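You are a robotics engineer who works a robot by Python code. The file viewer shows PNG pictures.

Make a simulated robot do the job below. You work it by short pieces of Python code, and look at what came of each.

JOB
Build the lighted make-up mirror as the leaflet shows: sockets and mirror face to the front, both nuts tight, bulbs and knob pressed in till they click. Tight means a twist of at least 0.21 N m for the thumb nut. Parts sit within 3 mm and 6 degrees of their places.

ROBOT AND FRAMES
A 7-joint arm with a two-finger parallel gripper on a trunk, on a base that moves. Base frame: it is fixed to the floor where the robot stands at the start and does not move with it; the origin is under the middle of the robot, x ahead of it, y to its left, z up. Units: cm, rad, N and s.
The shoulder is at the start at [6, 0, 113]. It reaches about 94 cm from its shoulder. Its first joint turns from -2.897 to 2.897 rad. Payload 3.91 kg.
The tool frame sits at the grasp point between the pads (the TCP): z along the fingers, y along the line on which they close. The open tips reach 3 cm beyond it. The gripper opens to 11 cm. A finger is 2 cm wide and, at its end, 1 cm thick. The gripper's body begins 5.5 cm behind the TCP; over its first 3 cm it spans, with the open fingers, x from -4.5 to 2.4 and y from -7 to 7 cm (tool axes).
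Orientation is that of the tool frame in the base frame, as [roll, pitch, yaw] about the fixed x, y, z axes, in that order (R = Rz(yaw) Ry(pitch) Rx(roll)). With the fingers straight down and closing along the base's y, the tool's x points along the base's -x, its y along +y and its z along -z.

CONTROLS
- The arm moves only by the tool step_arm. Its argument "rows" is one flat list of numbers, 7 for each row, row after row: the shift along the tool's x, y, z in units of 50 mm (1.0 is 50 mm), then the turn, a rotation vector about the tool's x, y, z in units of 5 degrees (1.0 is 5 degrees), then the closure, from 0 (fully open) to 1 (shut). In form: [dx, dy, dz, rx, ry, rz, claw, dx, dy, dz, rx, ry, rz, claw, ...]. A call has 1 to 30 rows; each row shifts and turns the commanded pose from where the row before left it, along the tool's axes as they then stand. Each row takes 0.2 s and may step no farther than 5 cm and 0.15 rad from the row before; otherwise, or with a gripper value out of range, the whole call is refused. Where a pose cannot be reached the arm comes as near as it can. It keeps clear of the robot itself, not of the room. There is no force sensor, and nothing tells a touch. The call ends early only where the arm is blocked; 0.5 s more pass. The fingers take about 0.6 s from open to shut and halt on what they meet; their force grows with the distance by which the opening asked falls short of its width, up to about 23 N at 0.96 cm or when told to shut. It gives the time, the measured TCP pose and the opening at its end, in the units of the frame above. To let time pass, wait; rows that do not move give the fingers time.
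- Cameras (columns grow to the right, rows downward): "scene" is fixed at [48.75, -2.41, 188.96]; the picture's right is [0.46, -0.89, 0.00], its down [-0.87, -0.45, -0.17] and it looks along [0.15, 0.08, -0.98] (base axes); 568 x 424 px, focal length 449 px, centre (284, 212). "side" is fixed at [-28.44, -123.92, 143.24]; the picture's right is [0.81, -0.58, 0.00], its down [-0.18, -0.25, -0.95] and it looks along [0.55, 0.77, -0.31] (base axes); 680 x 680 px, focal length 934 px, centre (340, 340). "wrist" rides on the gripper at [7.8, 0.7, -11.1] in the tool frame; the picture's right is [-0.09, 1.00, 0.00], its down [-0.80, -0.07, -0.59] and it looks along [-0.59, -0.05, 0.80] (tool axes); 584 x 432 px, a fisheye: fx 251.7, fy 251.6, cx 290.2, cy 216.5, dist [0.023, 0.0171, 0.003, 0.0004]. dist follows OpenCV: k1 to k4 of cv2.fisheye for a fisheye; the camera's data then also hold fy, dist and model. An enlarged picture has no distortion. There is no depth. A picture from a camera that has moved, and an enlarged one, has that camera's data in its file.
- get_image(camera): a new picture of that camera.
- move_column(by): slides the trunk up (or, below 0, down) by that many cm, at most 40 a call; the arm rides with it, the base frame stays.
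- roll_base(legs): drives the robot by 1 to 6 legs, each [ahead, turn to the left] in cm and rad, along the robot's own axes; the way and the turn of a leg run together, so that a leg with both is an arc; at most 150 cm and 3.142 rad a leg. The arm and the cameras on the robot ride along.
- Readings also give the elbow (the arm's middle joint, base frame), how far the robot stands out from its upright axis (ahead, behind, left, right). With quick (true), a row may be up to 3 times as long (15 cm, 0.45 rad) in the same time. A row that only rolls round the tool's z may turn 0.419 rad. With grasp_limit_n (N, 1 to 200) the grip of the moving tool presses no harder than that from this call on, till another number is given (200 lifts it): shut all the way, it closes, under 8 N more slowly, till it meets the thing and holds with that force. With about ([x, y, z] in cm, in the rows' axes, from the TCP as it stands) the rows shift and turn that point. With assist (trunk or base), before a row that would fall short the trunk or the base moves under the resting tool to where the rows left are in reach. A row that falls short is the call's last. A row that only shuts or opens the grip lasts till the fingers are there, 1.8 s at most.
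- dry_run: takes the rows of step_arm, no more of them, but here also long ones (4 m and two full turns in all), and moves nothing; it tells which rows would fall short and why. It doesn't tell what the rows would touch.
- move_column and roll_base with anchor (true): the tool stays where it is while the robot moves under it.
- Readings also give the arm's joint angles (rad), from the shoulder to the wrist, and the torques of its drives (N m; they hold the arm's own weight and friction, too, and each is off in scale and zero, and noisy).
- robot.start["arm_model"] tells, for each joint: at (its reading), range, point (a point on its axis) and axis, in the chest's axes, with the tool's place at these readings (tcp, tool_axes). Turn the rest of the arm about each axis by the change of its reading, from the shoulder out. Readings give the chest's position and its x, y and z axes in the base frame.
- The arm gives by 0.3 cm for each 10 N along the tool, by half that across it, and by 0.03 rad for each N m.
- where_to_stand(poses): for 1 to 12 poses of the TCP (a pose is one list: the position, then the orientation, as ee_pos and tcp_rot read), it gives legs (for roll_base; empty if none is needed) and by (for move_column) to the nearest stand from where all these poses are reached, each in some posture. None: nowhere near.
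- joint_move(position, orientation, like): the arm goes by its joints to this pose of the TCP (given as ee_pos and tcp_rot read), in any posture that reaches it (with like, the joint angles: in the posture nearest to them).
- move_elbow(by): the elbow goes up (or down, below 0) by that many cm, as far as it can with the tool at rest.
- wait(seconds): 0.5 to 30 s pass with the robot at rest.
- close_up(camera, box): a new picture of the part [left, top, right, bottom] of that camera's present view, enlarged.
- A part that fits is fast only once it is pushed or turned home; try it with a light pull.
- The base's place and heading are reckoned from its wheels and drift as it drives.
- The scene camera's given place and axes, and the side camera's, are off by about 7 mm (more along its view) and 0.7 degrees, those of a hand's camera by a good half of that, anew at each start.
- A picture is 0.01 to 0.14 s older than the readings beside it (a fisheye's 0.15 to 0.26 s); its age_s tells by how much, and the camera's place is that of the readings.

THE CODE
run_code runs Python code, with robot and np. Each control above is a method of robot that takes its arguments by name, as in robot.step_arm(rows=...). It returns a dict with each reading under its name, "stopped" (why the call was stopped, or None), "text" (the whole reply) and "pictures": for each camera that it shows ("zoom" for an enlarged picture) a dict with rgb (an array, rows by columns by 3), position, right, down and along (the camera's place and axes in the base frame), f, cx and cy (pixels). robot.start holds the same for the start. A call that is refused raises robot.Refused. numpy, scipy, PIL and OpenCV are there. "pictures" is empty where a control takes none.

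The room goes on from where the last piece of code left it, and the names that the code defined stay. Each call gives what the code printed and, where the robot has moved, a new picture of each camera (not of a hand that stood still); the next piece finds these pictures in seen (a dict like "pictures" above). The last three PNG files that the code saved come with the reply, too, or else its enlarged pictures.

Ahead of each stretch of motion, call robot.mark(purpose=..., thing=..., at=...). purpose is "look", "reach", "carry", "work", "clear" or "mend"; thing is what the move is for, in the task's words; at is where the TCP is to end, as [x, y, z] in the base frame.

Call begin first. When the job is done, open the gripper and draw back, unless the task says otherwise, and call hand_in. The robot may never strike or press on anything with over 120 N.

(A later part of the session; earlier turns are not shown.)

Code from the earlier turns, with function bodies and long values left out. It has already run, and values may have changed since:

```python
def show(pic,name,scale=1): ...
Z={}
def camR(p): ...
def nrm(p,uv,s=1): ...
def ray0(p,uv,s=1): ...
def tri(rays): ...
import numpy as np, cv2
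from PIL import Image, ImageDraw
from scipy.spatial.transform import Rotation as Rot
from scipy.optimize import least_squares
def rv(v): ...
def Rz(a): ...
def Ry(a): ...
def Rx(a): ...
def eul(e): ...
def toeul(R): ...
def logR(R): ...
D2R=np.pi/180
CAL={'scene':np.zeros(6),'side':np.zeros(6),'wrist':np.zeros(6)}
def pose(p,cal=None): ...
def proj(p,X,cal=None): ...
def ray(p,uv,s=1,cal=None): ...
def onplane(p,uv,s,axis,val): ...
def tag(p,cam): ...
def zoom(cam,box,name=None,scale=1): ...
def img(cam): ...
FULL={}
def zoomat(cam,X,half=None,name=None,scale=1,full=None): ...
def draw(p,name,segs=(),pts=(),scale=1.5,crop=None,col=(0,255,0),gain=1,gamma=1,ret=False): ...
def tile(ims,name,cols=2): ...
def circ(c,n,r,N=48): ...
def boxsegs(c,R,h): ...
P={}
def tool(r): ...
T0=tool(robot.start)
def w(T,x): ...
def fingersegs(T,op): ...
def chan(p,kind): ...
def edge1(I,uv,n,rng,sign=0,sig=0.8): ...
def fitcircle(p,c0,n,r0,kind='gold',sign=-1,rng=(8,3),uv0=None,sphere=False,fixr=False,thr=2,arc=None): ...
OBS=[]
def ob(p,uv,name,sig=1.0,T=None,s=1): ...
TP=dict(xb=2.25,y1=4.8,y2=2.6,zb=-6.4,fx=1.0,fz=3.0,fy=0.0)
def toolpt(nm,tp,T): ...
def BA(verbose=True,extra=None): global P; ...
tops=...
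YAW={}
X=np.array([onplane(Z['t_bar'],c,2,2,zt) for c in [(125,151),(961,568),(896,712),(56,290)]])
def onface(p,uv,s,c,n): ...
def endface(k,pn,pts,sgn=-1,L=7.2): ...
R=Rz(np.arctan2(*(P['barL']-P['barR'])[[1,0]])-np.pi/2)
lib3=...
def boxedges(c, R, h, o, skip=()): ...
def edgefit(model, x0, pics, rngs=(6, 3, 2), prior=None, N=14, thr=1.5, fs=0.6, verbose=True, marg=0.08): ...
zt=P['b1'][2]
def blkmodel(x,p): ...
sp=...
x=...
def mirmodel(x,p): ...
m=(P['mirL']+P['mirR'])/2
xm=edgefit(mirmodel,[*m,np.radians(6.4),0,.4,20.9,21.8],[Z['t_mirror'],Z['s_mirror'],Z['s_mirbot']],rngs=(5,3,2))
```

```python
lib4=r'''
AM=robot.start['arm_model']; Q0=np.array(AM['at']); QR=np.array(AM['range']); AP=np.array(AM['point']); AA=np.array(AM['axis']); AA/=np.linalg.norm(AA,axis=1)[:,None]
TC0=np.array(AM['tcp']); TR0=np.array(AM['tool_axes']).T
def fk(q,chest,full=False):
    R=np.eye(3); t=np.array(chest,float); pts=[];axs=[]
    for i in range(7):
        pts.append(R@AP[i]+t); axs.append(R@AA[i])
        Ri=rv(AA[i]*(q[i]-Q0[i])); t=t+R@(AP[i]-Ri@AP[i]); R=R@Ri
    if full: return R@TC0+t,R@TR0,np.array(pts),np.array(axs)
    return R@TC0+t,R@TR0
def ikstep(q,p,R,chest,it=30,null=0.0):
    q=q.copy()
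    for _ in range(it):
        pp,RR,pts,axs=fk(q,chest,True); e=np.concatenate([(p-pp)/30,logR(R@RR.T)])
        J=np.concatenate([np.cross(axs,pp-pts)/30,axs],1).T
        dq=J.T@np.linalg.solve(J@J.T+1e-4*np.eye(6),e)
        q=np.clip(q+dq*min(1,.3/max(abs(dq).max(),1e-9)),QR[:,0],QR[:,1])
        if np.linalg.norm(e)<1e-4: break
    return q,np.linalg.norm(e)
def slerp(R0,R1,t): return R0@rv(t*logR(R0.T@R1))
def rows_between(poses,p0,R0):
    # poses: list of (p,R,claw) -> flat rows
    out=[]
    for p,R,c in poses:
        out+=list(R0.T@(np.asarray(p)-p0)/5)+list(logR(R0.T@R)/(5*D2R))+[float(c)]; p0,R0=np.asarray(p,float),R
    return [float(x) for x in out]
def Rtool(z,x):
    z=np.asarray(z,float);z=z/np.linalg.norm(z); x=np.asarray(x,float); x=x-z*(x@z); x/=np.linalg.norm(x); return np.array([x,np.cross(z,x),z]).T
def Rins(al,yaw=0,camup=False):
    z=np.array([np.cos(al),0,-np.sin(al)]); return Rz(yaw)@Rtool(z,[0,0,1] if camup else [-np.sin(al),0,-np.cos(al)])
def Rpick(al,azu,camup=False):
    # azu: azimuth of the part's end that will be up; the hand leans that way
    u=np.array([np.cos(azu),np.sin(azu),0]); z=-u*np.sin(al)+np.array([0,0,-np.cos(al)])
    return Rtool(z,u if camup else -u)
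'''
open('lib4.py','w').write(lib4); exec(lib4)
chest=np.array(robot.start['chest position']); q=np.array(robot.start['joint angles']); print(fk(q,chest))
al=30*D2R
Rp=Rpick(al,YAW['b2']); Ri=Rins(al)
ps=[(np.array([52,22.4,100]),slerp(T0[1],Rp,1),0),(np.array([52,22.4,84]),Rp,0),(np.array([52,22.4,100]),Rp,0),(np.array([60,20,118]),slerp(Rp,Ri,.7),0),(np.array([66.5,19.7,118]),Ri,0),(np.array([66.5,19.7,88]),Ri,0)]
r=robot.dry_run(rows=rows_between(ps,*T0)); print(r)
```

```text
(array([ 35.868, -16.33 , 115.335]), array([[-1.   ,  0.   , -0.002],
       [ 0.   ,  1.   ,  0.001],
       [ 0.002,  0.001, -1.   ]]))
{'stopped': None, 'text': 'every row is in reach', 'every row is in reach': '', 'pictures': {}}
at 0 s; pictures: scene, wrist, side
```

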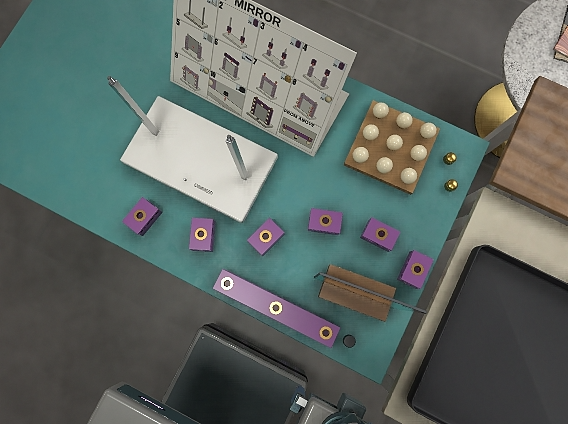

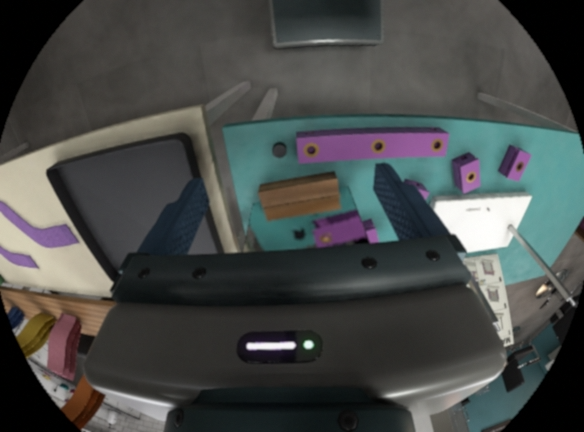

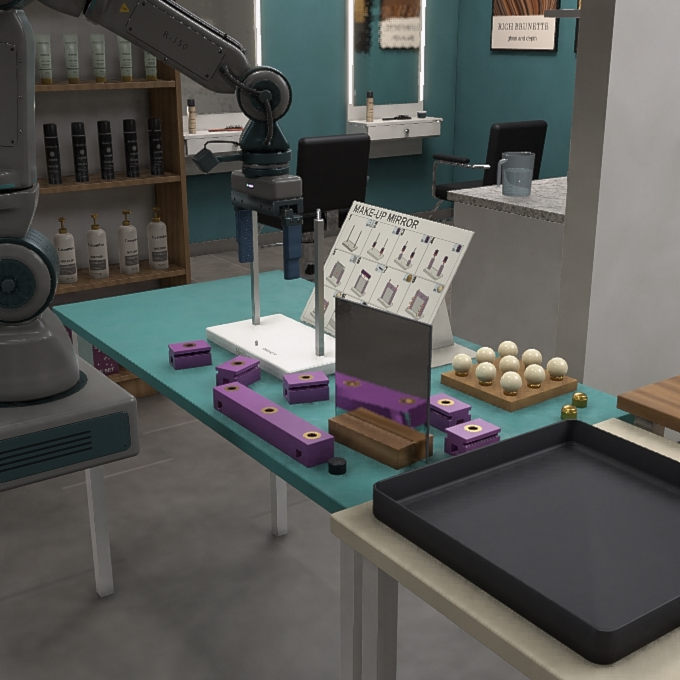

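```python
lib5=r'''
def mkpath(start,keys,blend=2.5,wmax=.14):
    # start=(p,R,claw); keys: (p,R,claw,v[cm/row]) ; None keeps the value before
    p,R,c=start; p=np.array(p,float); N=10; Ps=[p];Qs=[Rot.from_matrix(R).as_quat()];Cs=[c]
    for k in keys:
        p1=p if k[0] is None else np.array(k[0],float); R1=R if k[1] is None else k[1]; c1=c if k[2] is None else k[2]
        lg=logR(R.T@R1); n=max(int(np.ceil(N*max(np.linalg.norm(p1-p)/k[3],np.linalg.norm(lg)/wmax,k[4] if len(k)>4 else 0))),1)
        for t in np.arange(1,n+1)/n:
            qq=Rot.from_matrix(R@rv(t*lg)).as_quat(); qq=qq if qq@Qs[-1]>0 else -qq
            Ps.append(p+t*(p1-p));Qs.append(qq);Cs.append(c+t*(c1-c))
        p,R,c=p1,R1,c1
    A=np.column_stack([np.array(Ps),np.array(Qs),Cs]); m=max(int(blend*N),1)
    A=np.vstack([np.repeat(A[:1],m-1,0),A,np.repeat(A[-1:],m-1,0)]); K=np.ones(m)/m
    A=np.column_stack([np.convolve(A[:,i],K,'valid') for i in range(8)])
    n=max(int(np.ceil((len(A)-1)/N)),1); idx=np.linspace(0,len(A)-1,n+1)[1:]
    B=np.column_stack([np.interp(idx,np.arange(len(A)),A[:,i]) for i in range(8)])
    return [(b[:3],Rot.from_quat(b[3:7]).as_matrix(),float(np.clip(b[7],0,1))) for b in B]
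def boxpts(c,h,step=1.2):
    g=[np.linspace(-h[i],h[i],max(2,int(np.ceil(2*h[i]/step))+1)) for i in range(3)]
    X=np.array(np.meshgrid(*g)).reshape(3,-1).T; X=X[(abs(abs(X)-np.array(h))<1e-6).any(1)]; return X+np.array(c)
def handpts(op):
    d={'finger':np.vstack([boxpts([0,s*(op/2+.5),1.5],[1,.5,1.5],.7) for s in(-1,1)]+[boxpts([0,s*(op/2+.8),-2.75],[1.1,.8,2.75]) for s in(-1,1)]),
       'body':np.vstack([boxpts([-1.05,0,-7],[3.45,7,1.5]),boxpts([0,0,-9.5],[2.4,6,1.2])]),
       'cam':np.vstack([boxpts([0,0,0],[1.5,1.6,1.5])@Ry(-.63).T+[8.6,.7,-12.2],boxpts([6,.5,-13.5],[2.5,.6,1.3])]),
       'neck':np.vstack([circ([0,0,z],[0,0,1],3.6,16) for z in(-11,-12.5,-14,-16)])}
    return d
OBST={}
def sdbox(X,b):
    c,R,h=b; d=abs((X-c)@R)-h; return np.linalg.norm(np.maximum(d,0),axis=-1)+np.minimum(d.max(-1),0)
def check(path,q,chest,held=None,skip=(),op=None,show=4,sub=2,p0=None):
    # returns last q; prints the smallest clearances and joint extremes
    best={}; qs=[q]; err=0; prev=p0 or fk(q,chest)
    for i,(p1,R1,c) in enumerate(path):
        H=handpts(op if op is not None else 11*(1-c))
        if held is not None: H['held']=held
        for t in np.arange(1,sub+1)/sub:
            p=prev[0]+t*(p1-prev[0]); R=slerp(prev[1],R1,t)
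            q,e=ikstep(q,p,R,chest); err=max(err,e); _,_,pts,axs=fk(q,chest,True)
            G={k:(p+v@R.T,0) for k,v in H.items()}
            G['wrist']=(pts[5]+np.linspace(-2.5,2.5,3)[:,None]*axs[5],4.8); G['fore']=(pts[3]+np.linspace(0,1,20)[:,None]*(pts[5]-pts[3]),5)
            for k,(X,r) in G.items():
                for n,b in OBST.items():
                    if n in skip or (k,n) in skip: continue
                    d=sdbox(X,b).min()-r
                    if d<best.get((k,n),(99,))[0]: best[(k,n)]=(round(float(d),2),i)
        qs.append(q); prev=(p1,R1)
    qs=np.array(qs); marg=np.minimum(qs-QR[:,0],QR[:,1]-qs).min(0)
    print('  rows',len(path),'ikerr',round(err,4),'q',qs[-1].round(2),'margin',round(marg.min(),2),'j',marg.argmin()+1,'maxstep',abs(np.diff(qs,axis=0)).max().round(2))
    print('   ',sorted([(v[0],k[0],k[1],v[1]) for k,v in best.items()])[:show])
    return q
'''
open('lib5.py','w').write(lib5); exec(lib5)
BL,BW,BH,HD=7.37,4.87,3.96,2.67
I3=np.eye(3); A=np.array
def setobst():
    ztab=P['b1'][2]-BH
    OBST.clear()
    OBST['table']=(A([72.5,28,ztab-2]),I3,A([32,57.5,2]))
    OBST['base']=(A([68.3,32.05,ztab+1.5]),I3,A([9.35,16.8,1.5]))
    OBST['pin']=(A([*P['pin'][:2],83.5]),I3,A([.3,.3,.6]))
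    for s in'LR': OBST['post'+s]=(A([*P['post'+s][:2],97.4]),I3,A([.67,.67,14.4]))
    for k in YAW:
        if k!='bar': OBST[k]=(P[k]-[0,0,BH/2],Rz(YAW[k]),A([BL,BW,BH])/2)
    OBST['bar']=(P['barM']-[0,0,BH/2],Rz(YAW['bar']),A([BW,29.7,BH])/2)
    OBST['mirror']=(xm[:3]-[0,0,11],Rz(xm[3]),A([.22,10.4,11]))
    OBST['holder']=(A([56.16,-15.8,81.85]),Rz(xm[3]),A([3.95,7.92,1.75]))
    OBST['leaflet']=(A([89.9,28,93.3]),Rz(-.05)@Ry(.52),A([.4,20.6,15.2]))
    OBST['leafback']=(A([94,28,88]),Rz(-.05),A([7,20,8]))
    OBST['bulbs']=(A([92.07,-8.69,83.2]),Rz(.03),A([8.9,8.9,3.1]))
    OBST['tray2']=(A([66,-62,82]),I3,A([27,27,3.5]))
    OBST['knob']=(A([*P['knob'][:2],81]),I3,A([1.4,1.4,.9]))
setobst()
BY=np.arctan2(*(P['postL']-P['postR'])[[1,0]])-np.pi/2
GZ=2.2
def blockplan(k,side,lev,al,flip=False):
    az=YAW[k]+(np.pi if flip else 0); Rp=Rpick(al,az); cb=P[k]-[0,0,BH/2]; pp=cb-Rp[:,2]*GZ
    Ri=Rins(al,BY); c=A([*P['post'+side][:2],0])-Rz(BY)[:,0]*(HD-BH/2)
    hov=c+[0,0,111.8+.8+BL/2]-Ri[:,2]*GZ; seat=c+[0,0,83.1+BL*(lev-.5)]-Ri[:,2]*GZ
    held=(boxpts([0,0,0],A([BL,BW,BH])/2)@Rz(az).T+cb-pp)@Rp
    return dict(Rp=Rp,pp=pp,Ri=Ri,hov=hov,seat=seat,held=held)
ch=chest+[9,0,0]; q=np.array(robot.start['joint angles']); cur=(T0[0]+[9,0,0],T0[1],0.)
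ob0=dict(OBST)
for k,side,lev,al,flip in[('b2','R',1,30,0),('b1','L',1,30,0),('b3','R',2,30,0),('b4','L',2,30,1),('b5','R',3,15,1),('b6','L',3,0,1)]:
    b=blockplan(k,side,lev,al*D2R,flip); print(k,b['pp'],b['hov'])
    up=b['pp']+[0,0,8]; mid=(cur[0]+up)/2; mid[2]=max(cur[0][2],110 if k in('b4','b5','b6') else 100); 
    keys=[(cur[0]-cur[1][:,2]*7,None,None,3)] if k!='b2' else []
    keys+=[(A([*up[:2],mid[2]]) if k in('b5','b6') else mid,slerp(cur[1],b['Rp'],.8),.36,4.5),(up,b['Rp'],.36,4),(b['pp'],None,None,2.5)]
    pa=mkpath(cur,keys); q=check(pa,q,ch,skip=[('finger',k)]); del OBST[k]
    h=b['hov']; top=A([*b['pp'][:2],112 if k in('b5','b6') else 100])
    pa=mkpath(pa[-1],[(b['pp']+[0,0,5],None,1,3),(top,slerp(b['Rp'],b['Ri'],.15),1,4.5),(h+[-5,0,2],slerp(b['Rp'],b['Ri'],.9),1,4.5),(h,b['Ri'],1,2.5)]); q=check(pa,q,ch,held=b['held'],op=BW,skip=[('held','table')])
    pa=mkpath(pa[-1],[(b['seat'],None,1,2)]); q=check(pa,q,ch,op=BW); cur=(pa[-1][0],pa[-1][1],.4)
OBST.update(ob0)
```

```text
b2 [53.02  22.876 84.032] [ 66.199  19.716 117.385]
  rows 18 ikerr 0.0 q [-0.33  1.02  0.26  1.63 -0.19  1.05  0.26] margin 0.4 j 4 maxstep 0.1
    [(0.61, 'wrist', 'postR', 12), (0.79, 'finger', 'table', 17), (2.53, 'fore', 'postR', 12), (2.84, 'finger', 'base', 17)]
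  rows 18 ikerr 0.0 q [-0.6   0.2  -0.06  2.15 -1.92  0.49  2.27] margin 0.4 j 4 maxstep 0.3
    [(0.8, 'held', 'postR', 17), (1.09, 'finger', 'table', 0), (1.41, 'wrist', 'postR', 0), (2.59, 'held', 'base', 1)]
  rows 18 ikerr 0.0001 q [-0.42  0.93  0.12  2.14 -2.57  1.04  3.  ] margin 0.0 j 7 maxstep 0.09
    [(1.76, 'finger', 'postR', 17), (2.37, 'finger', 'base', 17), (4.44, 'body', 'postR', 17), (4.74, 'cam', 'table', 17)]
b1 [50.532 37.181 84.032] [ 66.411  44.547 117.385]
  rows 21 ikerr 0.0001 q [-0.22  1.2   0.7   1.49 -0.32  0.98  1.07] margin 0.0 j 7 maxstep 0.57
    [(0.79, 'finger', 'table', 20), (2.53, 'finger', 'base', 0), (2.62, 'finger', 'postR', 0), (3.45, 'body', 'base', 20)]
  rows 18 ikerr 0.0001 q [-0.74  0.6   0.27  1.53 -1.47  0.91  1.87] margin 0.86 j 2 maxstep 0.13
    [(0.8, 'held', 'postL', 17), (1.09, 'finger', 'table', 0), (3.67, 'finger', 'postL', 17), (3.74, 'body', 'base', 0)]
  rows 18 ikerr 0.0001 q [-0.83  1.11  0.14  1.53 -1.92  0.9   2.53] margin 0.47 j 7 maxstep 0.05
    [(1.76, 'finger', 'postL', 17), (2.37, 'finger', 'base', 17), (4.44, 'body', 'postL', 17), (4.74, 'cam', 'table', 17)]
b3 [59.299  8.374 84.031] [ 66.199  19.716 117.385]
  rows 23 ikerr 0.0 q [ 0.4   1.17  0.73  1.64 -0.52  1.08  0.82] margin 0.44 j 7 maxstep 0.23
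    [(-0.56, 'body', 'postR', 16), (-0.49, 'neck', 'postR', 14), (-0.06, 'fore', 'postR', 15), (0.14, 'wrist', 'postR', 15)]
  rows 18 ikerr 0.0 q [ 0.14  0.27  0.76  2.15 -1.91  0.67  2.15] margin 0.41 j 4 maxstep 0.24
    [(0.8, 'held', 'postR', 17), (1.09, 'finger', 'table', 0), (2.79, 'body', 'b4', 0), (2.99, 'finger', 'base', 0)]
  rows 14 ikerr 0.0 q [ 0.01  0.85  0.63  2.21 -2.48  1.14  2.59] margin 0.33 j 4 maxstep 0.06
    [(1.76, 'finger', 'postR', 13), (4.44, 'body', 'postR', 13), (9.65, 'neck', 'postR', 8), (9.74, 'finger', 'base', 13)]
b4 [67.417 -1.068 84.031] [ 66.411  44.547 117.385]
  rows 27 ikerr 0.0001 q [ 0.14  0.99  0.42  1.81 -1.38  0.87 -0.61] margin 0.18 j 4 maxstep 0.53
    [(0.79, 'finger', 'table', 26), (2.62, 'finger', 'postR', 0), (3.93, 'body', 'postR', 13), (4.14, 'body', 'b4', 26)]
  rows 22 ikerr 0.0 q [-0.66  0.62  0.39  1.53 -1.53  0.96  1.88] margin 0.61 j 4 maxstep 0.23
    [(-0.59, 'held', 'postR', 11), (-0.39, 'finger', 'postR', 11), (0.8, 'held', 'postL', 21), (1.09, 'finger', 'table', 0)]
  rows 14 ikerr 0.0001 q [-0.73  0.97  0.28  1.59 -1.89  0.96  2.39] margin 0.61 j 7 maxstep 0.05
    [(1.76, 'finger', 'postL', 13), (4.44, 'body', 'postL', 13), (9.65, 'neck', 'postL', 8), (9.74, 'finger', 'base', 13)]
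b5 [ 70.763 -14.455  84.252] [ 65.979  19.718 116.854]
  rows 27 ikerr 0.0001 q [ 0.57  1.1   0.61  1.56 -1.14  0.9  -0.93] margin 0.42 j 4 maxstep 0.89
    [(-0.33, 'finger', 'postR', 8), (0.95, 'finger', 'table', 26), (2.1, 'body', 'postR', 8), (2.62, 'finger', 'postL', 0)]
  rows 23 ikerr 0.0001 q [-0.66  0.27 -0.1   2.26  0.79 -0.81 -0.41] margin 0.22 j 4 maxstep 0.72
    [(0.8, 'held', 'postR', 22), (1.26, 'finger', 'table', 0), (3.75, 'finger', 'postR', 22), (4.53, 'held', 'b6', 0)]
  rows 10 ikerr 0.0 q [-0.63  0.66 -0.07  2.28  0.62 -1.12 -0.09] margin 0.27 j 4 maxstep 0.05
    [(1.76, 'finger', 'postR', 9), (6.29, 'body', 'postR', 6), (11.84, 'neck', 'postR', 9), (12.58, 'cam', 'bar', 9)]
b6 [ 66.972 -25.679  84.326] [ 66.117  44.549 116.285]
  rows 31 ikerr 0.0001 q [ 0.6   1.01  0.21  1.5   2.85 -0.66 -0.25] margin 0.0 j 5 maxstep 0.19
    [(1.18, 'finger', 'table', 30), (2.62, 'finger', 'postR', 0), (3.35, 'fore', 'mirror', 30), (3.71, 'body', 'mirror', 14)]
  rows 29 ikerr 0.0 q [-0.76  0.73  0.29  1.68  1.02 -1.31 -0.73] margin 0.01 j 5 maxstep 0.13
    [(0.8, 'held', 'postL', 28), (1.03, 'held', 'postR', 19), (1.49, 'finger', 'table', 0), (2.31, 'held', 'holder', 0)]
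  rows 10 ikerr 0.0 q [-0.8   1.02  0.25  1.64  0.92 -1.43 -0.52] margin 0.57 j 6 maxstep 0.04
    [(1.76, 'finger', 'postL', 2), (7.72, 'body', 'postL', 9), (9.36, 'cam', 'base', 9), (10.68, 'cam', 'table', 9)]
at 0 s; pictures: none, as the robot has not moved
```

```python
b=blockplan('b2','R',1,30*D2R)
robot.mark(purpose='reach',thing='first side block',at=[float(x) for x in b['pp']])
r=robot.roll_base(legs=[[9,0]]); print(r['text']); LAST=r
T1=tool(r)
for c in FULL: FULL[c]=img(c)
Z['s1_hand']=zoomat('side',w(T1,[0,0,-2]))
draw(Z['s1_hand'],'a.png',segs=fingersegs(T1,11),pts=[w(T1,toolpt(n,TP,T1)) for n in['B1','B2','B3','B4']],gamma=.6)
```

```text
clock: 1.4
ee_pos: [44.85, -16.34, 115.35]
tcp_rot: [-3.141, 0.0, -3.141]
opening: 10.99
joint angles: [0.394, -0.038, -0.103, 2.166, -0.005, 1.016, -0.494]
joint torques: [-0.2, -8.72, 0.11, -7.5, -0.01, 0.04, 0.06]
elbow: [17.07, -1.61, 150.93]
trunk travel left (down, up): [-57.5, 3.5]
robot x, y, heading: [8.92, 0.23, 0.001]
stands out: [41.6, 25.0, 25.8, 25.8]
chest position: [9.16, -0.02, 112.94]
chest axes: [[1.0, -0.0006, -0.0006], [0.0006, 1.0, 0.0], [0.0006, 0.0, 1.0]]
at 1 s; pictures: scene, wrist, side, a.png
```

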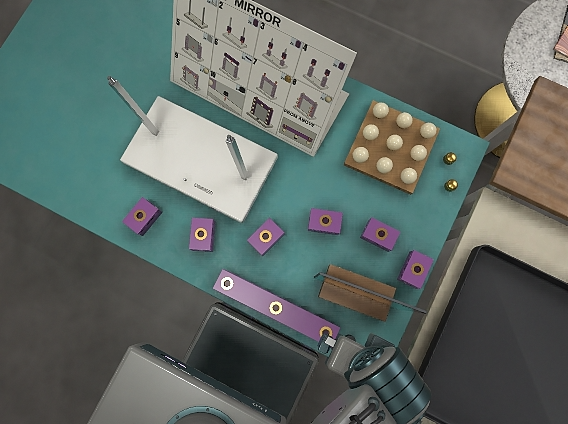

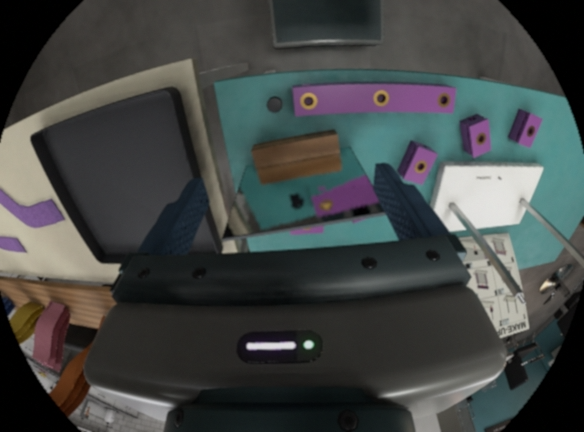

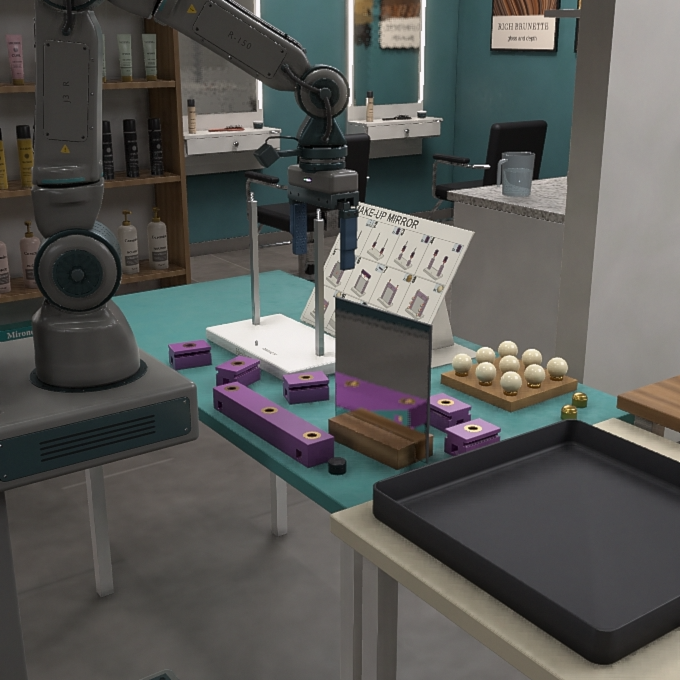

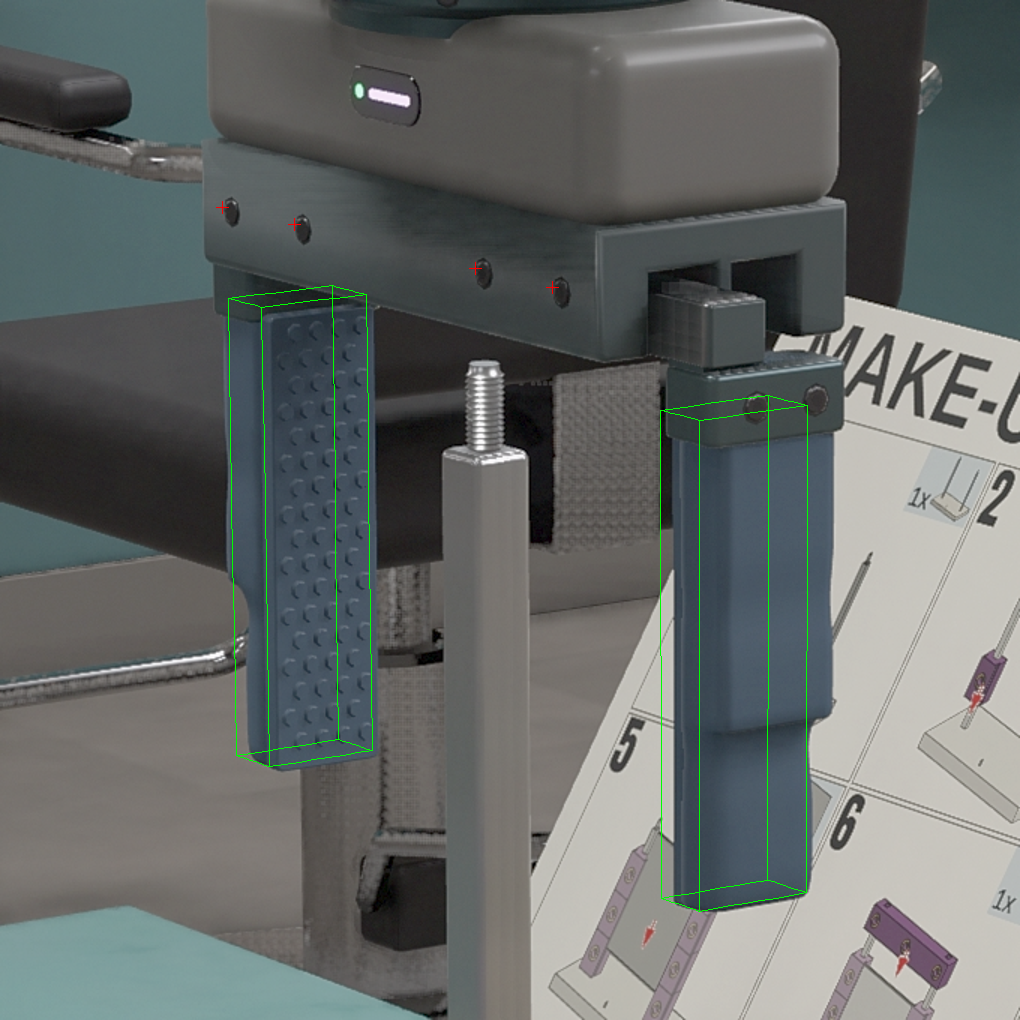

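```python
import inspect
src=r'''
ESIG={}
def BA(verbose=1,extra=None):
    names=sorted({o[2] for o in OBS if o[4] is None}); tk=list(TP); cams=['scene','side','wrist']
    def key(o):
        if o[4] is not None: return tuple(float(v) for v in np.round(o[4][0],2))
        if o[0]['cam']=='wrist': return tuple(float(v) for v in np.round(o[0]['T'][0],2))
    keys=sorted({key(o) for o in OBS}-{None})
    x0=np.concatenate([CAL[c] for c in cams]+[[TP[k] for k in tk]]+[P[n] for n in names]+[EE.get(k,np.zeros(6)) for k in keys])
    n0=18+len(tk); n1=n0+3*len(names)
    def un(x): return {c:x[6*i:6*i+6] for i,c in enumerate(cams)},dict(zip(tk,x[18:n0])),{n:x[n0+3*i:n0+3*i+3] for i,n in enumerate(names)},{k:x[n1+6*i:n1+6*i+6] for i,k in enumerate(keys)}
    OK=[key(o) for o in OBS]
    R0=np.array([o[0]['R0'] for o in OBS]);O0=np.array([o[0]['o0'] for o in OBS]);ci=np.array([cams.index(o[0]['cam']) for o in OBS])
    F=np.array([o[0]['f'] for o in OBS]);CC=np.array([[o[0]['cx'],o[0]['cy']] for o in OBS]);UV=np.array([o[1] for o in OBS]);SG=np.array([o[3] for o in OBS])
    def res(x,parts=False):
        cal,tp,Q,E=un(x); RE={k:rv(e[3:]) for k,e in E.items()}; XS=[]
        for (p,uv,nm,sg,T),k in zip(OBS,OK):
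            if T is not None:
                X=w(T,toolpt(nm,tp,T))
                if p['cam']!='wrist': X=T[0]+E[k][:3]+RE[k]@(X-T[0])
            else:
                X=Q[nm]
                if p['cam']=='wrist': X=p['T'][0]+RE[k].T@(X-p['T'][0]-E[k][:3])
            XS.append(X)
        cc=x[:18].reshape(3,6); RC=rv(cc[:,3:])
        Y=np.einsum('nij,nj->ni',R0,np.array(XS)-O0)-cc[ci,:3]; Y=np.einsum('nij,nj->ni',RC[ci],Y)
        r=(CC+F[:,None]*Y[:,:2]/Y[:,2:]-UV)/SG[:,None]
        if parts: return r
        r=list(r.ravel())
        for c in cams:
            s=.6 if c=='wrist' else 1
            r+=list(cal[c]/np.array([.5,.5,.8,.009,.009,.009])/s)
        for k,e in E.items(): r+=list(e/ESIG.get(k,np.array([.04,.04,.04,.001,.001,.001])))
        r+=[(tp['fx']-.98)/.04,(tp['fz']-3)/.04,tp['fy']/.03]
        g=[n for n in['b1','b2','b3','b4','b5','b6','barL','barM','barR'] if n in Q]; z=np.array([Q[n][2] for n in g]); r+=list((z-z.mean())/.01)
        z=np.array([Q[n][2] for n in Q if n.startswith('bulb')]); r+=list((z-z.mean())/.02)
        for s in'LR': r+=list((Q['post'+s][:2]-Q['foot'+s][:2])/.02)
        r+=[(Q['postL'][2]-Q['postR'][2])/.01,(Q['footL'][2]-Q['footR'][2])/.01,(np.linalg.norm(Q['postL']-Q['postR'])-np.linalg.norm(Q['barL']-Q['barR']))/.01]
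        if extra: r+=list(extra(Q))
        return np.array(r)
    s=least_squares(res,x0,loss='soft_l1',f_scale=2,x_scale='jac')
    cal,tp,Q,E=un(s.x); CAL.update(cal); TP.update(tp); P.update(Q); EE.update(E)
    sd=np.sqrt(np.diag(np.linalg.inv(s.jac.T@s.jac))); _,_,SQ,_=un(sd)
    if verbose:
        print('cost',round(s.cost,1),len(s.fun)); print(CAL); print({k:round(float(v),3) for k,v in TP.items()})
        for n in names:
            if verbose>1 or n in('b1','b2','b6','barM','postL','postR','footR','pin','bulb11'): print(n,P[n],SQ[n])
        for k in keys[-99:]: print('E',k,E[k][:3],(E[k][3:]*1000).round(1))
        for o,r in zip(OBS,res(s.x,True)):
            if np.abs(r).max()>3: print('out',o[2],o[0]['cam'],r)
EE={}
def tkey(T): return tuple(float(v) for v in np.round(T[0],2))
def wrings(T,names,half=45,maxang=62):
    FULL['wrist']=img('wrist'); ims=[]
    for k in names:
        o,R=pose(FULL['wrist']); d=R@(P[k]-o); ang=np.degrees(np.arccos(d[2]/np.linalg.norm(d)))
        if ang>maxang: print(k,'off',round(ang)); continue
        p=zoomat('wrist',P[k],half=half); p['T']=T; sc=p['f']/np.linalg.norm(P[k]-o)
        f=fitcircle(p,P[k],[0,0,1],1.39,rng=(max(.35*sc,5),4,2))
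        if f is None or f['n']<55 or f['res']>.012 or abs(f['r']-1.39)>.06: print(k,'bad',f and (f['n'],round(f['res'],3),round(f['r'],3))); continue
        print(k,f['c']-P[k],round(f['r'],3),f['n']); ob(p,f['uv'],k,max(.5,sc*.006))
'''
open('lib6.py','w').write(src); exec(src)
ESIG[tkey(T0)]=np.array([.4,.3,.04,.001,.001,.004])
for nm,uv in zip(['B1','B2','B3','B4'],[(231,211),(302,229),(483,273),(560,292)]): ob('s1_hand',uv,nm,1,T1,1.5)
wrings(T1,['barR','barM','barL','b1','b2','b3'])
ims=[]
for s in 'LR':
    Z['s1_post'+s]=p=zoomat('side',P['post'+s]-[0,0,1],half=22); ims.append(draw(p,None,pts=[P['post'+s]],scale=.8,ret=True))
for s in 'LR':
    Z['t1_post'+s]=p=zoomat('scene',P['post'+s]-[0,0,1],half=15); ims.append(draw(p,None,pts=[P['post'+s]],scale=1,ret=True))
tile(ims,'a.png')
```

```text
barR [-0.015 -0.096  0.   ] 1.379 72
barM [-0.02  -0.163  0.   ] 1.376 72
barL [ 0.003 -0.212  0.   ] 1.366 72
b1 bad (72, np.float64(0.007), np.float64(1.306))
b2 [-0.038 -0.302  0.   ] 1.354 72
b3 [-0.074 -0.228  0.   ] 1.37 72
at 1 s; pictures: a.png
```

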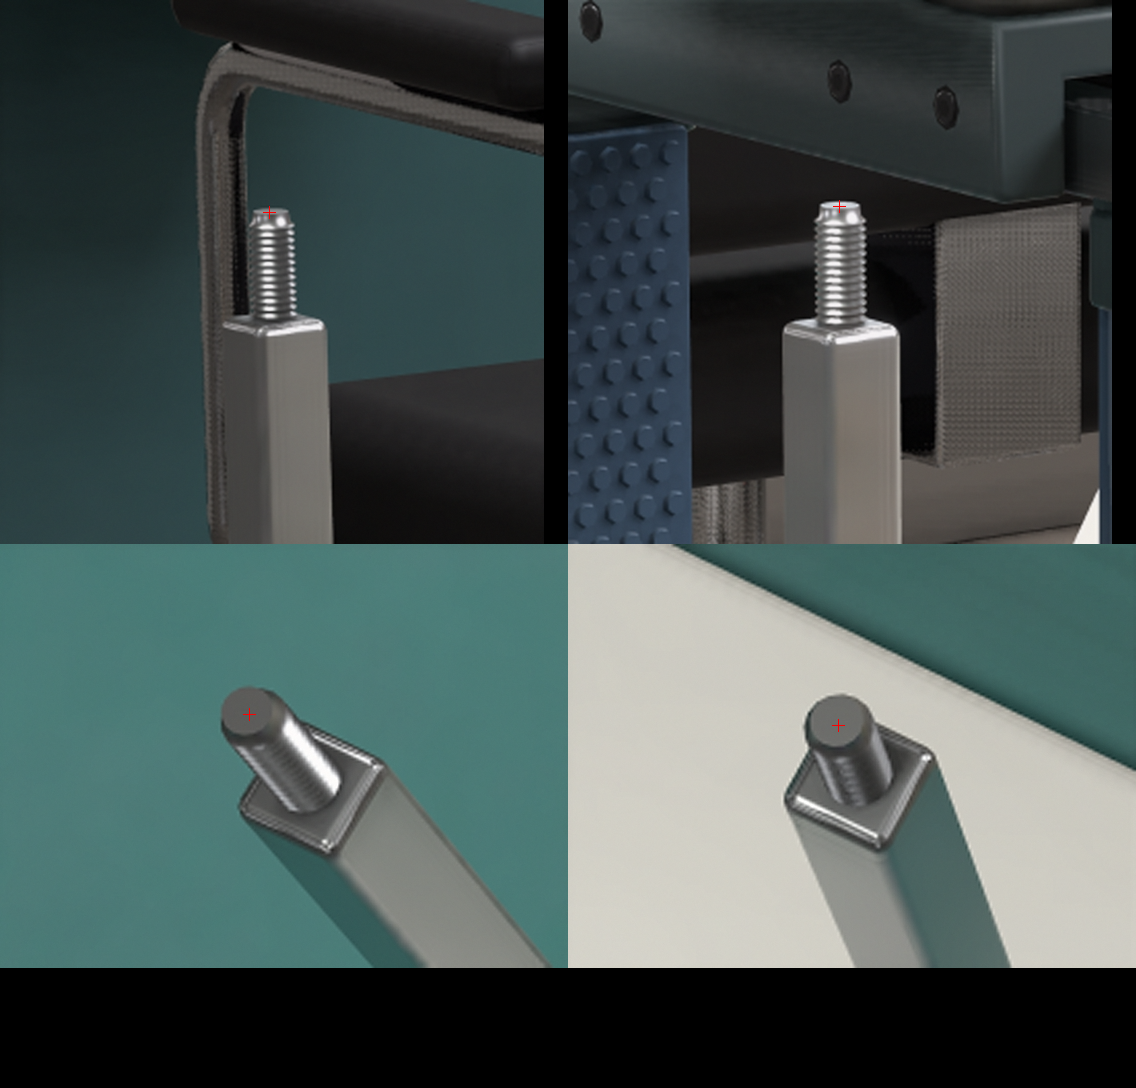

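```python
OBS[:]=[o for o in OBS if not(o[2] in('postL','postR') and o[0]['cam']!='wrist')]
ob('s1_postL',(271,212),'postL',1,s=.8); ob('s1_postR',(271.5,205.5),'postR',1,s=.8); ob('t1_postL',(247,168),'postL',1.5); ob('t1_postR',(269.5,176.5),'postR',1.5)
def byaw(): return np.arctan2(*(P['postL']-P['postR'])[[1,0]])-np.pi/2
by0=byaw(); BA(); BY=byaw(); print(np.degrees([by0,BY]))
lib5=lib5.replace("np.linspace(-2.5,2.5,3)[:,None]*axs[5],4.8","np.linspace(-1.5,1.5,3)[:,None]*axs[5],4.4"); exec(lib5); setobst()
def state(r): return np.array(r['joint angles']), np.array(r['chest position'])
CMD=[T1[0].copy(),eul([np.pi,0,np.pi]),0.]
def go(path,**kw):
    global LAST
    for i in range(0,len(path),30):
        seg=path[i:i+30]; r=robot.step_arm(rows=rows_between(seg,CMD[0],CMD[1]),**kw); LAST=r
        CMD[:]=[seg[-1][0].copy(),seg[-1][1].copy(),seg[-1][2]]
        T=tool(r); e=T[0]-CMD[0]
        print('t',r['clock'],'pos',T[0],'err',e.round(2),'rot',(logR(T[1]@CMD[1].T)*1000).round(1),'op',r['opening'],'q',np.round(r['joint angles'],2),'STOP '+str(r['stopped']) if r['stopped'] else '')
        if r['stopped'] or np.linalg.norm(e)>1.5: print(r['text']); raise RuntimeError('stopped')
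    return r
def dry(path,n=28):
    idx=np.unique(np.round(np.linspace(0,len(path)-1,min(n,len(path)))).astype(int))
    print('dry:',robot.dry_run(rows=rows_between([path[i] for i in idx],CMD[0],CMD[1]))['text'])
def claw(op): return 1-op/11
b=blockplan('b2','R',1,30*D2R); q,ch=state(LAST); ch=np.array([8.95,-.03,113])
pre=b['pp']+[-1,0,7]
pa=mkpath(CMD,[([44,10,107],slerp(CMD[1],b['Rp'],.5),claw(8),4.5),([47,22,98],slerp(CMD[1],b['Rp'],.85),claw(7),4.5),(pre,b['Rp'],claw(7),3)])
q1=check(pa,q,ch); pb=mkpath(pa[-1],[(b['pp'],None,None,2.5)]); check(pb,q1,ch,skip=[('finger','b2')])
```

```text
cost 25.3 234
{'scene': array([-0.016, -0.363,  1.583, -0.004,  0.011, -0.017]), 'side': array([-0.158, -0.073,  0.289,  0.001,  0.   , -0.001]), 'wrist': array([ 0.067,  0.136,  0.333, -0.005, -0.004, -0.003])}
{'xb': 2.283, 'y1': 4.567, 'y2': 2.505, 'zb': -6.337, 'fx': 0.965, 'fz': 2.997, 'fy': 0.037}
b1 [49.413 37.449 84.107] [0.107 0.251 0.142]
b2 [51.965 22.5   84.108] [0.092 0.186 0.142]
b6 [ 66.913 -25.645  84.109] [0.117 0.079 0.142]
barM [44.768 -0.697 84.108] [0.058 0.09  0.142]
bulb11 [92.025 -8.66  84.353] [0.224 0.105 0.146]
footR [68.792 19.792 83.131] [0.14  0.178 0.159]
pin [61.775 32.246 84.07 ] [0.145 0.25  0.158]
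postL [ 69.008  44.621 111.804] [0.162 0.282 0.063]
postR [ 68.791  19.793 111.805] [0.139 0.177 0.063]
E (35.94, -16.34, 115.3) [-0.064  0.056  0.021] [-1.4 -0.2 -1.2]
E (44.85, -16.34, 115.35) [-0.001 -0.004 -0.019] [4.4 0.4 0.3]
[-0.49  -0.501]
  rows 15 ikerr 0.0001 q [-0.28  0.87  0.34  1.7  -0.19  1.13  0.3 ] margin 0.27 j 4 maxstep 0.13
    [(3.49, 'wrist', 'postR', 14), (3.89, 'finger', 'b2', 14), (4.36, 'fore', 'postR', 14), (5.9, 'body', 'postR', 14)]
  rows 6 ikerr 0.0 q [-0.3   1.03  0.3   1.62 -0.23  1.05  0.29] margin 0.87 j 4 maxstep 0.04
    [(0.79, 'finger', 'table', 5), (2.79, 'wrist', 'postR', 5), (2.89, 'finger', 'base', 5), (3.4, 'body', 'base', 5)]
at 1 s; pictures: none, as the robot has not moved
```

```python
for p,T in[(Z['w0_barR'],T0),(FULL['wrist'],T1)]: print((p['o0']-T[0])@T[1], p['R0']@T[1])
ESIG[tkey(T0)]=np.array([.4,.4,.1,.004,.004,.004]); BA()
r=go(pa); T2=tool(r); print(r['elbow'],r['chest position'],r['chest axes'],r['trunk travel left (down, up)'])
wrings(T2,['b2','b1','b3','barL','barM','barR','b4'])
```

```text
[  7.93    0.638 -11.29 ] [[-0.087  0.996 -0.   ]
 [-0.802 -0.07  -0.594]
 [-0.591 -0.051  0.805]]
[  7.87    0.578 -11.15 ] [[-0.089  0.996  0.001]
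 [-0.803 -0.071 -0.592]
 [-0.59  -0.054  0.806]]
cost 23.5 234
{'scene': array([-0.021, -0.356,  1.598, -0.004,  0.011, -0.017]), 'side': array([-0.101, -0.114,  0.32 ,  0.001,  0.001, -0.001]), 'wrist': array([ 0.058,  0.142,  0.329, -0.005, -0.004, -0.003])}
{'xb': 2.274, 'y1': 4.573, 'y2': 2.508, 'zb': -6.334, 'fx': 0.966, 'fz': 2.998, 'fy': 0.039}
b1 [49.377 37.415 84.132] [0.108 0.254 0.146]
b2 [51.936 22.476 84.133] [0.093 0.189 0.146]
b6 [ 66.902 -25.641  84.135] [0.118 0.08  0.146]
barM [44.753 -0.711 84.134] [0.059 0.091 0.146]
bulb11 [91.996 -8.652 84.375] [0.226 0.106 0.149]
footR [68.761 19.781 83.152] [0.141 0.18  0.162]
pin [61.736 32.222 84.092] [0.146 0.253 0.161]
postL [ 68.964  44.599 111.815] [0.164 0.285 0.068]
postR [ 68.76   19.782 111.817] [0.14  0.179 0.067]
E (35.94, -16.34, 115.3) [-0.064  0.053  0.04 ] [-2.7 -0.5 -1.2]
E (44.85, -16.34, 115.35) [-0.002 -0.003 -0.004] [3.2 0.2 0.3]
t 4.8 pos [51.95 22.9  90.96] err [-0.03 -0.03 -0.07] rot [-3.   1.3  0.1] op 6.99 q [-0.3   0.87  0.32  1.7  -0.18  1.14  0.29] 
[44.98, 10.39, 134.7] [9.12, -0.03, 112.94] [[1.0, -0.0004, -0.0001], [0.0004, 1.0, 0.0], [0.0001, 0.0, 1.0]] [-57.5, 3.5]
b2 bad None
b1 [ 0.07 -0.02  0.  ] 1.366 60
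b3 [-0.068  0.336  0.   ] 1.368 72
barL [0.111 0.303 0.   ] 1.364 72
barM [0.107 0.52  0.   ] 1.353 72
barR off 62
b4 [-0.232  0.506  0.   ] 1.37 72
at 5 s; pictures: scene, wrist, side, 064_zoom.png, 065_zoom.png, 066_zoom.png
```

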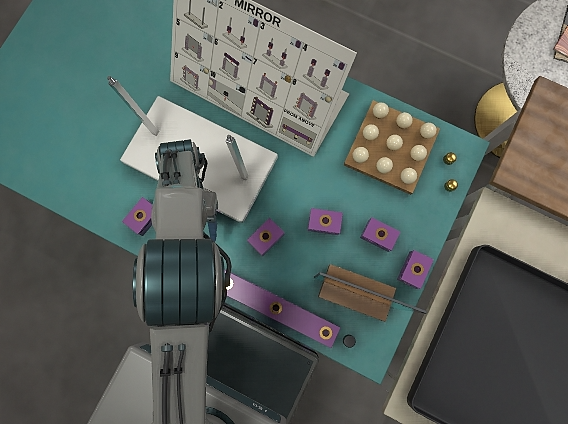

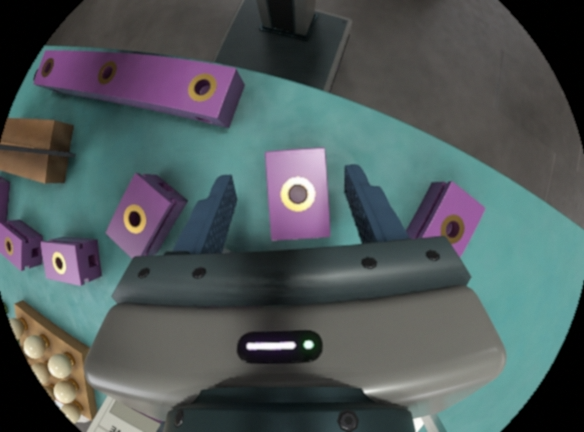

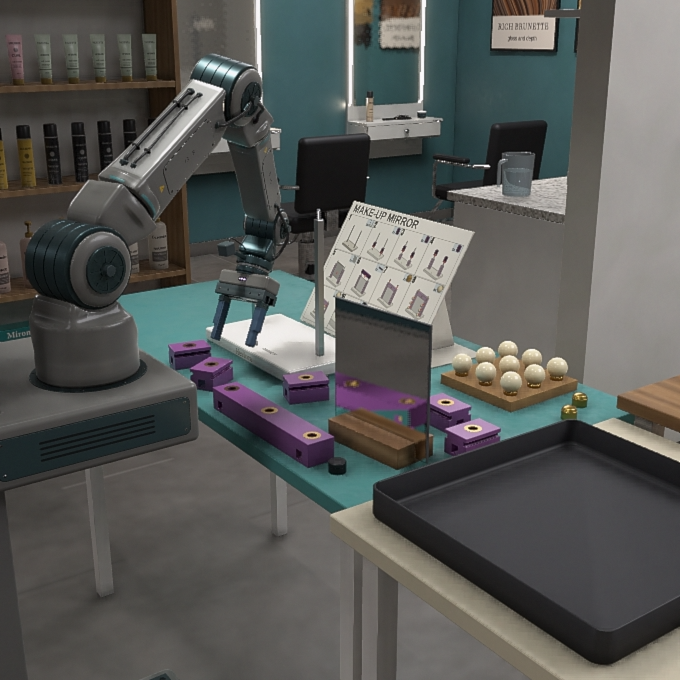

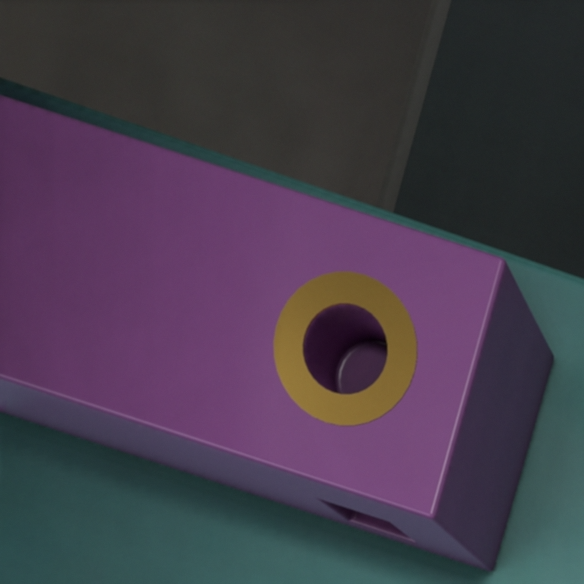

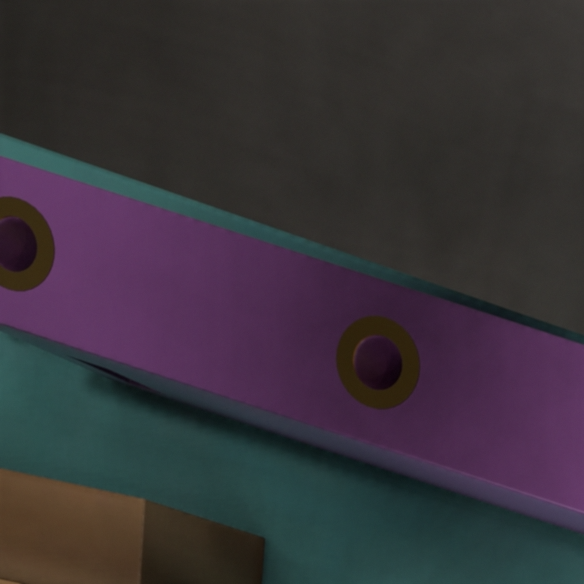

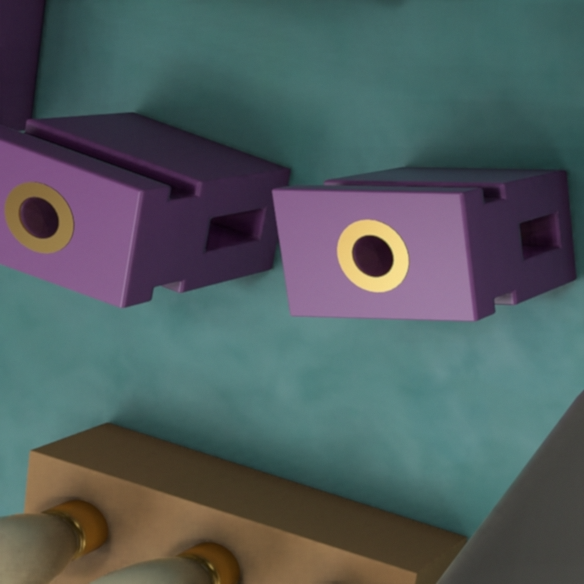

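```python
MO=np.array([7.8,.68,-11.12]); MR=np.array([[-.088,.996,0],[-.8025,-.0705,-.593],[-.5905,-.0525,.8055]]); u_,_,v_=np.linalg.svd(MR); MR=u_@v_
def mount(p,T):
    p['T']=T; p['o0']=w(T,MO); p['R0']=MR@T[1].T; return p
def tag(p,cam):
    p['cam']=cam; p['R0']=camR(p); p['o0']=np.array(p['position'],float)
    if cam=='wrist': mount(p,tool(LAST))
    return p
def nopic(): Image.new('RGB',(8,8)).save('z.png')
for o in OBS:
    if o[0]['cam']=='wrist': mount(o[0],o[0]['T'])
FULL['wrist']=img('wrist')
p=zoomat('wrist',P['b2'],half=55); Z['w2_b2']=p
f=fitcircle(p,P['b2'],[0,0,1],1.39,kind='gray',rng=(20,4,2)); print(f); ob(p,f['uv'],'b2',.7)
Z['s2_hand']=zoomat('side',w(T2,[0,0,-2])); Z['t2_hand']=zoomat('scene',w(T2,[0,0,-2]))
BA()
draw(Z['s2_hand'],'a.png',segs=fingersegs(T2,7),pts=[w(T2,toolpt(n,TP,T2)) for n in['B1','B2','B3','B4']],gamma=.6)
```

```text
{'uv': array([290.328, 297.719]), 'c': array([51.966, 22.448, 84.133]), 'r': np.float64(1.4925100985886033), 'res': np.float64(0.0075080901893702645), 'n': 18}
cost 59.2 252
{'scene': array([-0.047, -0.427,  1.318, -0.004,  0.012, -0.016]), 'side': array([ 0.014, -0.024, -0.339,  0.001,  0.001, -0.001]), 'wrist': array([ 0.038,  0.178,  0.043, -0.006, -0.002, -0.003])}
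{'xb': 2.273, 'y1': 4.597, 'y2': 2.522, 'zb': -6.382, 'fx': 0.97, 'fz': 3.006, 'fy': 0.065}
b1 [49.364 37.642 83.924] [0.049 0.065 0.068]
b2 [51.934 22.599 83.937] [0.041 0.048 0.068]
b6 [ 67.026 -25.699  83.929] [0.058 0.067 0.067]
barM [44.744 -0.662 83.929] [0.036 0.038 0.067]
bulb11 [92.233 -8.61  84.165] [0.084 0.071 0.075]
footR [68.854 19.937 82.936] [0.061 0.061 0.093]
pin [61.787 32.432 83.881] [0.087 0.119 0.096]
postL [ 69.043  44.884 111.74 ] [0.071 0.08  0.069]
postR [ 68.853  19.938 111.743] [0.058 0.058 0.069]
E (35.94, -16.34, 115.3) [-0.099  0.043 -0.017] [-1.  -2.3  1.1]
E (44.85, -16.34, 115.35) [ 0.006 -0.029 -0.073] [ 0.2  0.2 -0. ]
E (51.95, 22.9, 90.96) [-0.007  0.027  0.085] [-0.5  0.  -0.2]
out b2 wrist [18.481  0.348]
at 5 s; pictures: a.png
```

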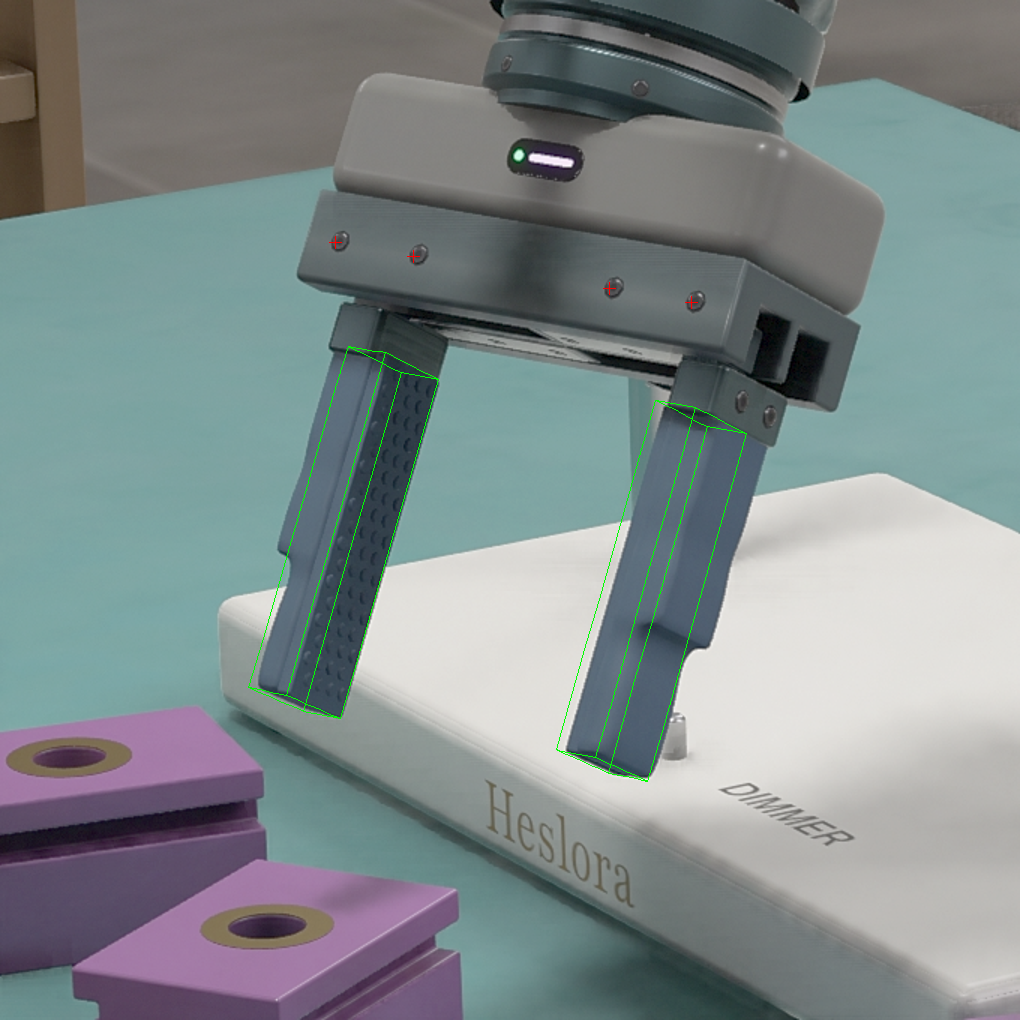

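```python
OBS.pop()
p=Z['w2_b2']; f=fitcircle(p,P['b2'],[0,0,1],1.39,kind='gray',rng=(24,5,2),thr=.5); print(f); ob(p,f['uv'],'b2',.7)
for nm,uv in zip(['B1','B2','B3','B4'],[(340,240),(419,253.5),(614,287),(696,300)]): ob('s2_hand',uv,nm,1,T2,1.5)
BA()
draw(p,'a.png',segs=[circ(f['c'],[0,0,1],f['r'])],pts=[P['b2']],scale=1)
```

```text
{'uv': array([300.364, 290.843]), 'c': array([51.843, 22.497, 83.937]), 'r': np.float64(1.4869629037328806), 'res': np.float64(0.0032009507679320315), 'n': 15}
cost 52.5 260
{'scene': array([-0.067, -0.367,  1.283, -0.004,  0.012, -0.015]), 'side': array([ 0.196,  0.012, -0.385,  0.001,  0.002, -0.   ]), 'wrist': array([ 0.036,  0.185,  0.012, -0.006, -0.003, -0.002])}
{'xb': 2.257, 'y1': 4.618, 'y2': 2.533, 'zb': -6.386, 'fx': 0.971, 'fz': 3.007, 'fy': 0.076}
b1 [49.324 37.672 83.927] [0.049 0.063 0.066]
b2 [51.861 22.579 83.957] [0.043 0.048 0.066]
b6 [ 67.054 -25.677  83.936] [0.057 0.066 0.065]
barM [44.731 -0.665 83.935] [0.036 0.037 0.065]
bulb11 [92.242 -8.551 84.187] [0.083 0.069 0.073]
footR [68.807 19.967 82.957] [0.06  0.06  0.091]
pin [61.731 32.457 83.896] [0.087 0.119 0.094]
postL [ 68.963  44.922 111.766] [0.069 0.078 0.067]
postR [ 68.805  19.968 111.769] [0.057 0.057 0.066]
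E (35.94, -16.34, 115.3) [-0.106  0.031 -0.013] [-1.4 -3.1  1.2]
E (44.85, -16.34, 115.35) [ 0.007 -0.024 -0.068] [-0.4 -0.5  0.2]
E (51.95, 22.9, 90.96) [-0.008  0.024  0.077] [-0.1  1.2 -0.6]
out b2 scene [1.876 4.104]
out b2 wrist [3.415 4.567]
at 5 s; pictures: a.png
```

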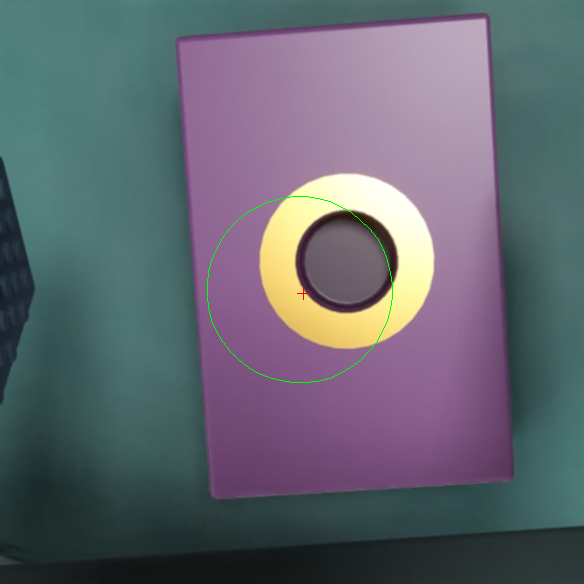

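```python
OBS[:]=[o for o in OBS if o[0] is not Z['w2_b2']]
BA(0)
p=zoom('side',[160,320,273,433]); Z['s2_blk']=p
i1=draw(p,None,pts=[P['b1'],P['b2']],scale=.85,ret=True); i2=draw(Z['s_blocksL'],None,pts=[P['b1'],P['b2']],scale=.85,ret=True); tile([i1,i2],'a.png')
W=img('wrist'); draw(W,'b.png',pts=[P[k] for k in['b1','b2','b3','b4','barL','barM']],scale=2)
print(P['b2'],onplane(Z['w2_b2'],(347,260),1,2,P['b2'][2]),onplane(Z['s2_hand'],(267,926),1.5,2,P['b2'][2]))
```

```text
[51.924 22.699 83.925] [51.135 23.059 83.925] [47.643 25.222 83.925]
at 5 s; pictures: a.png, b.png
```

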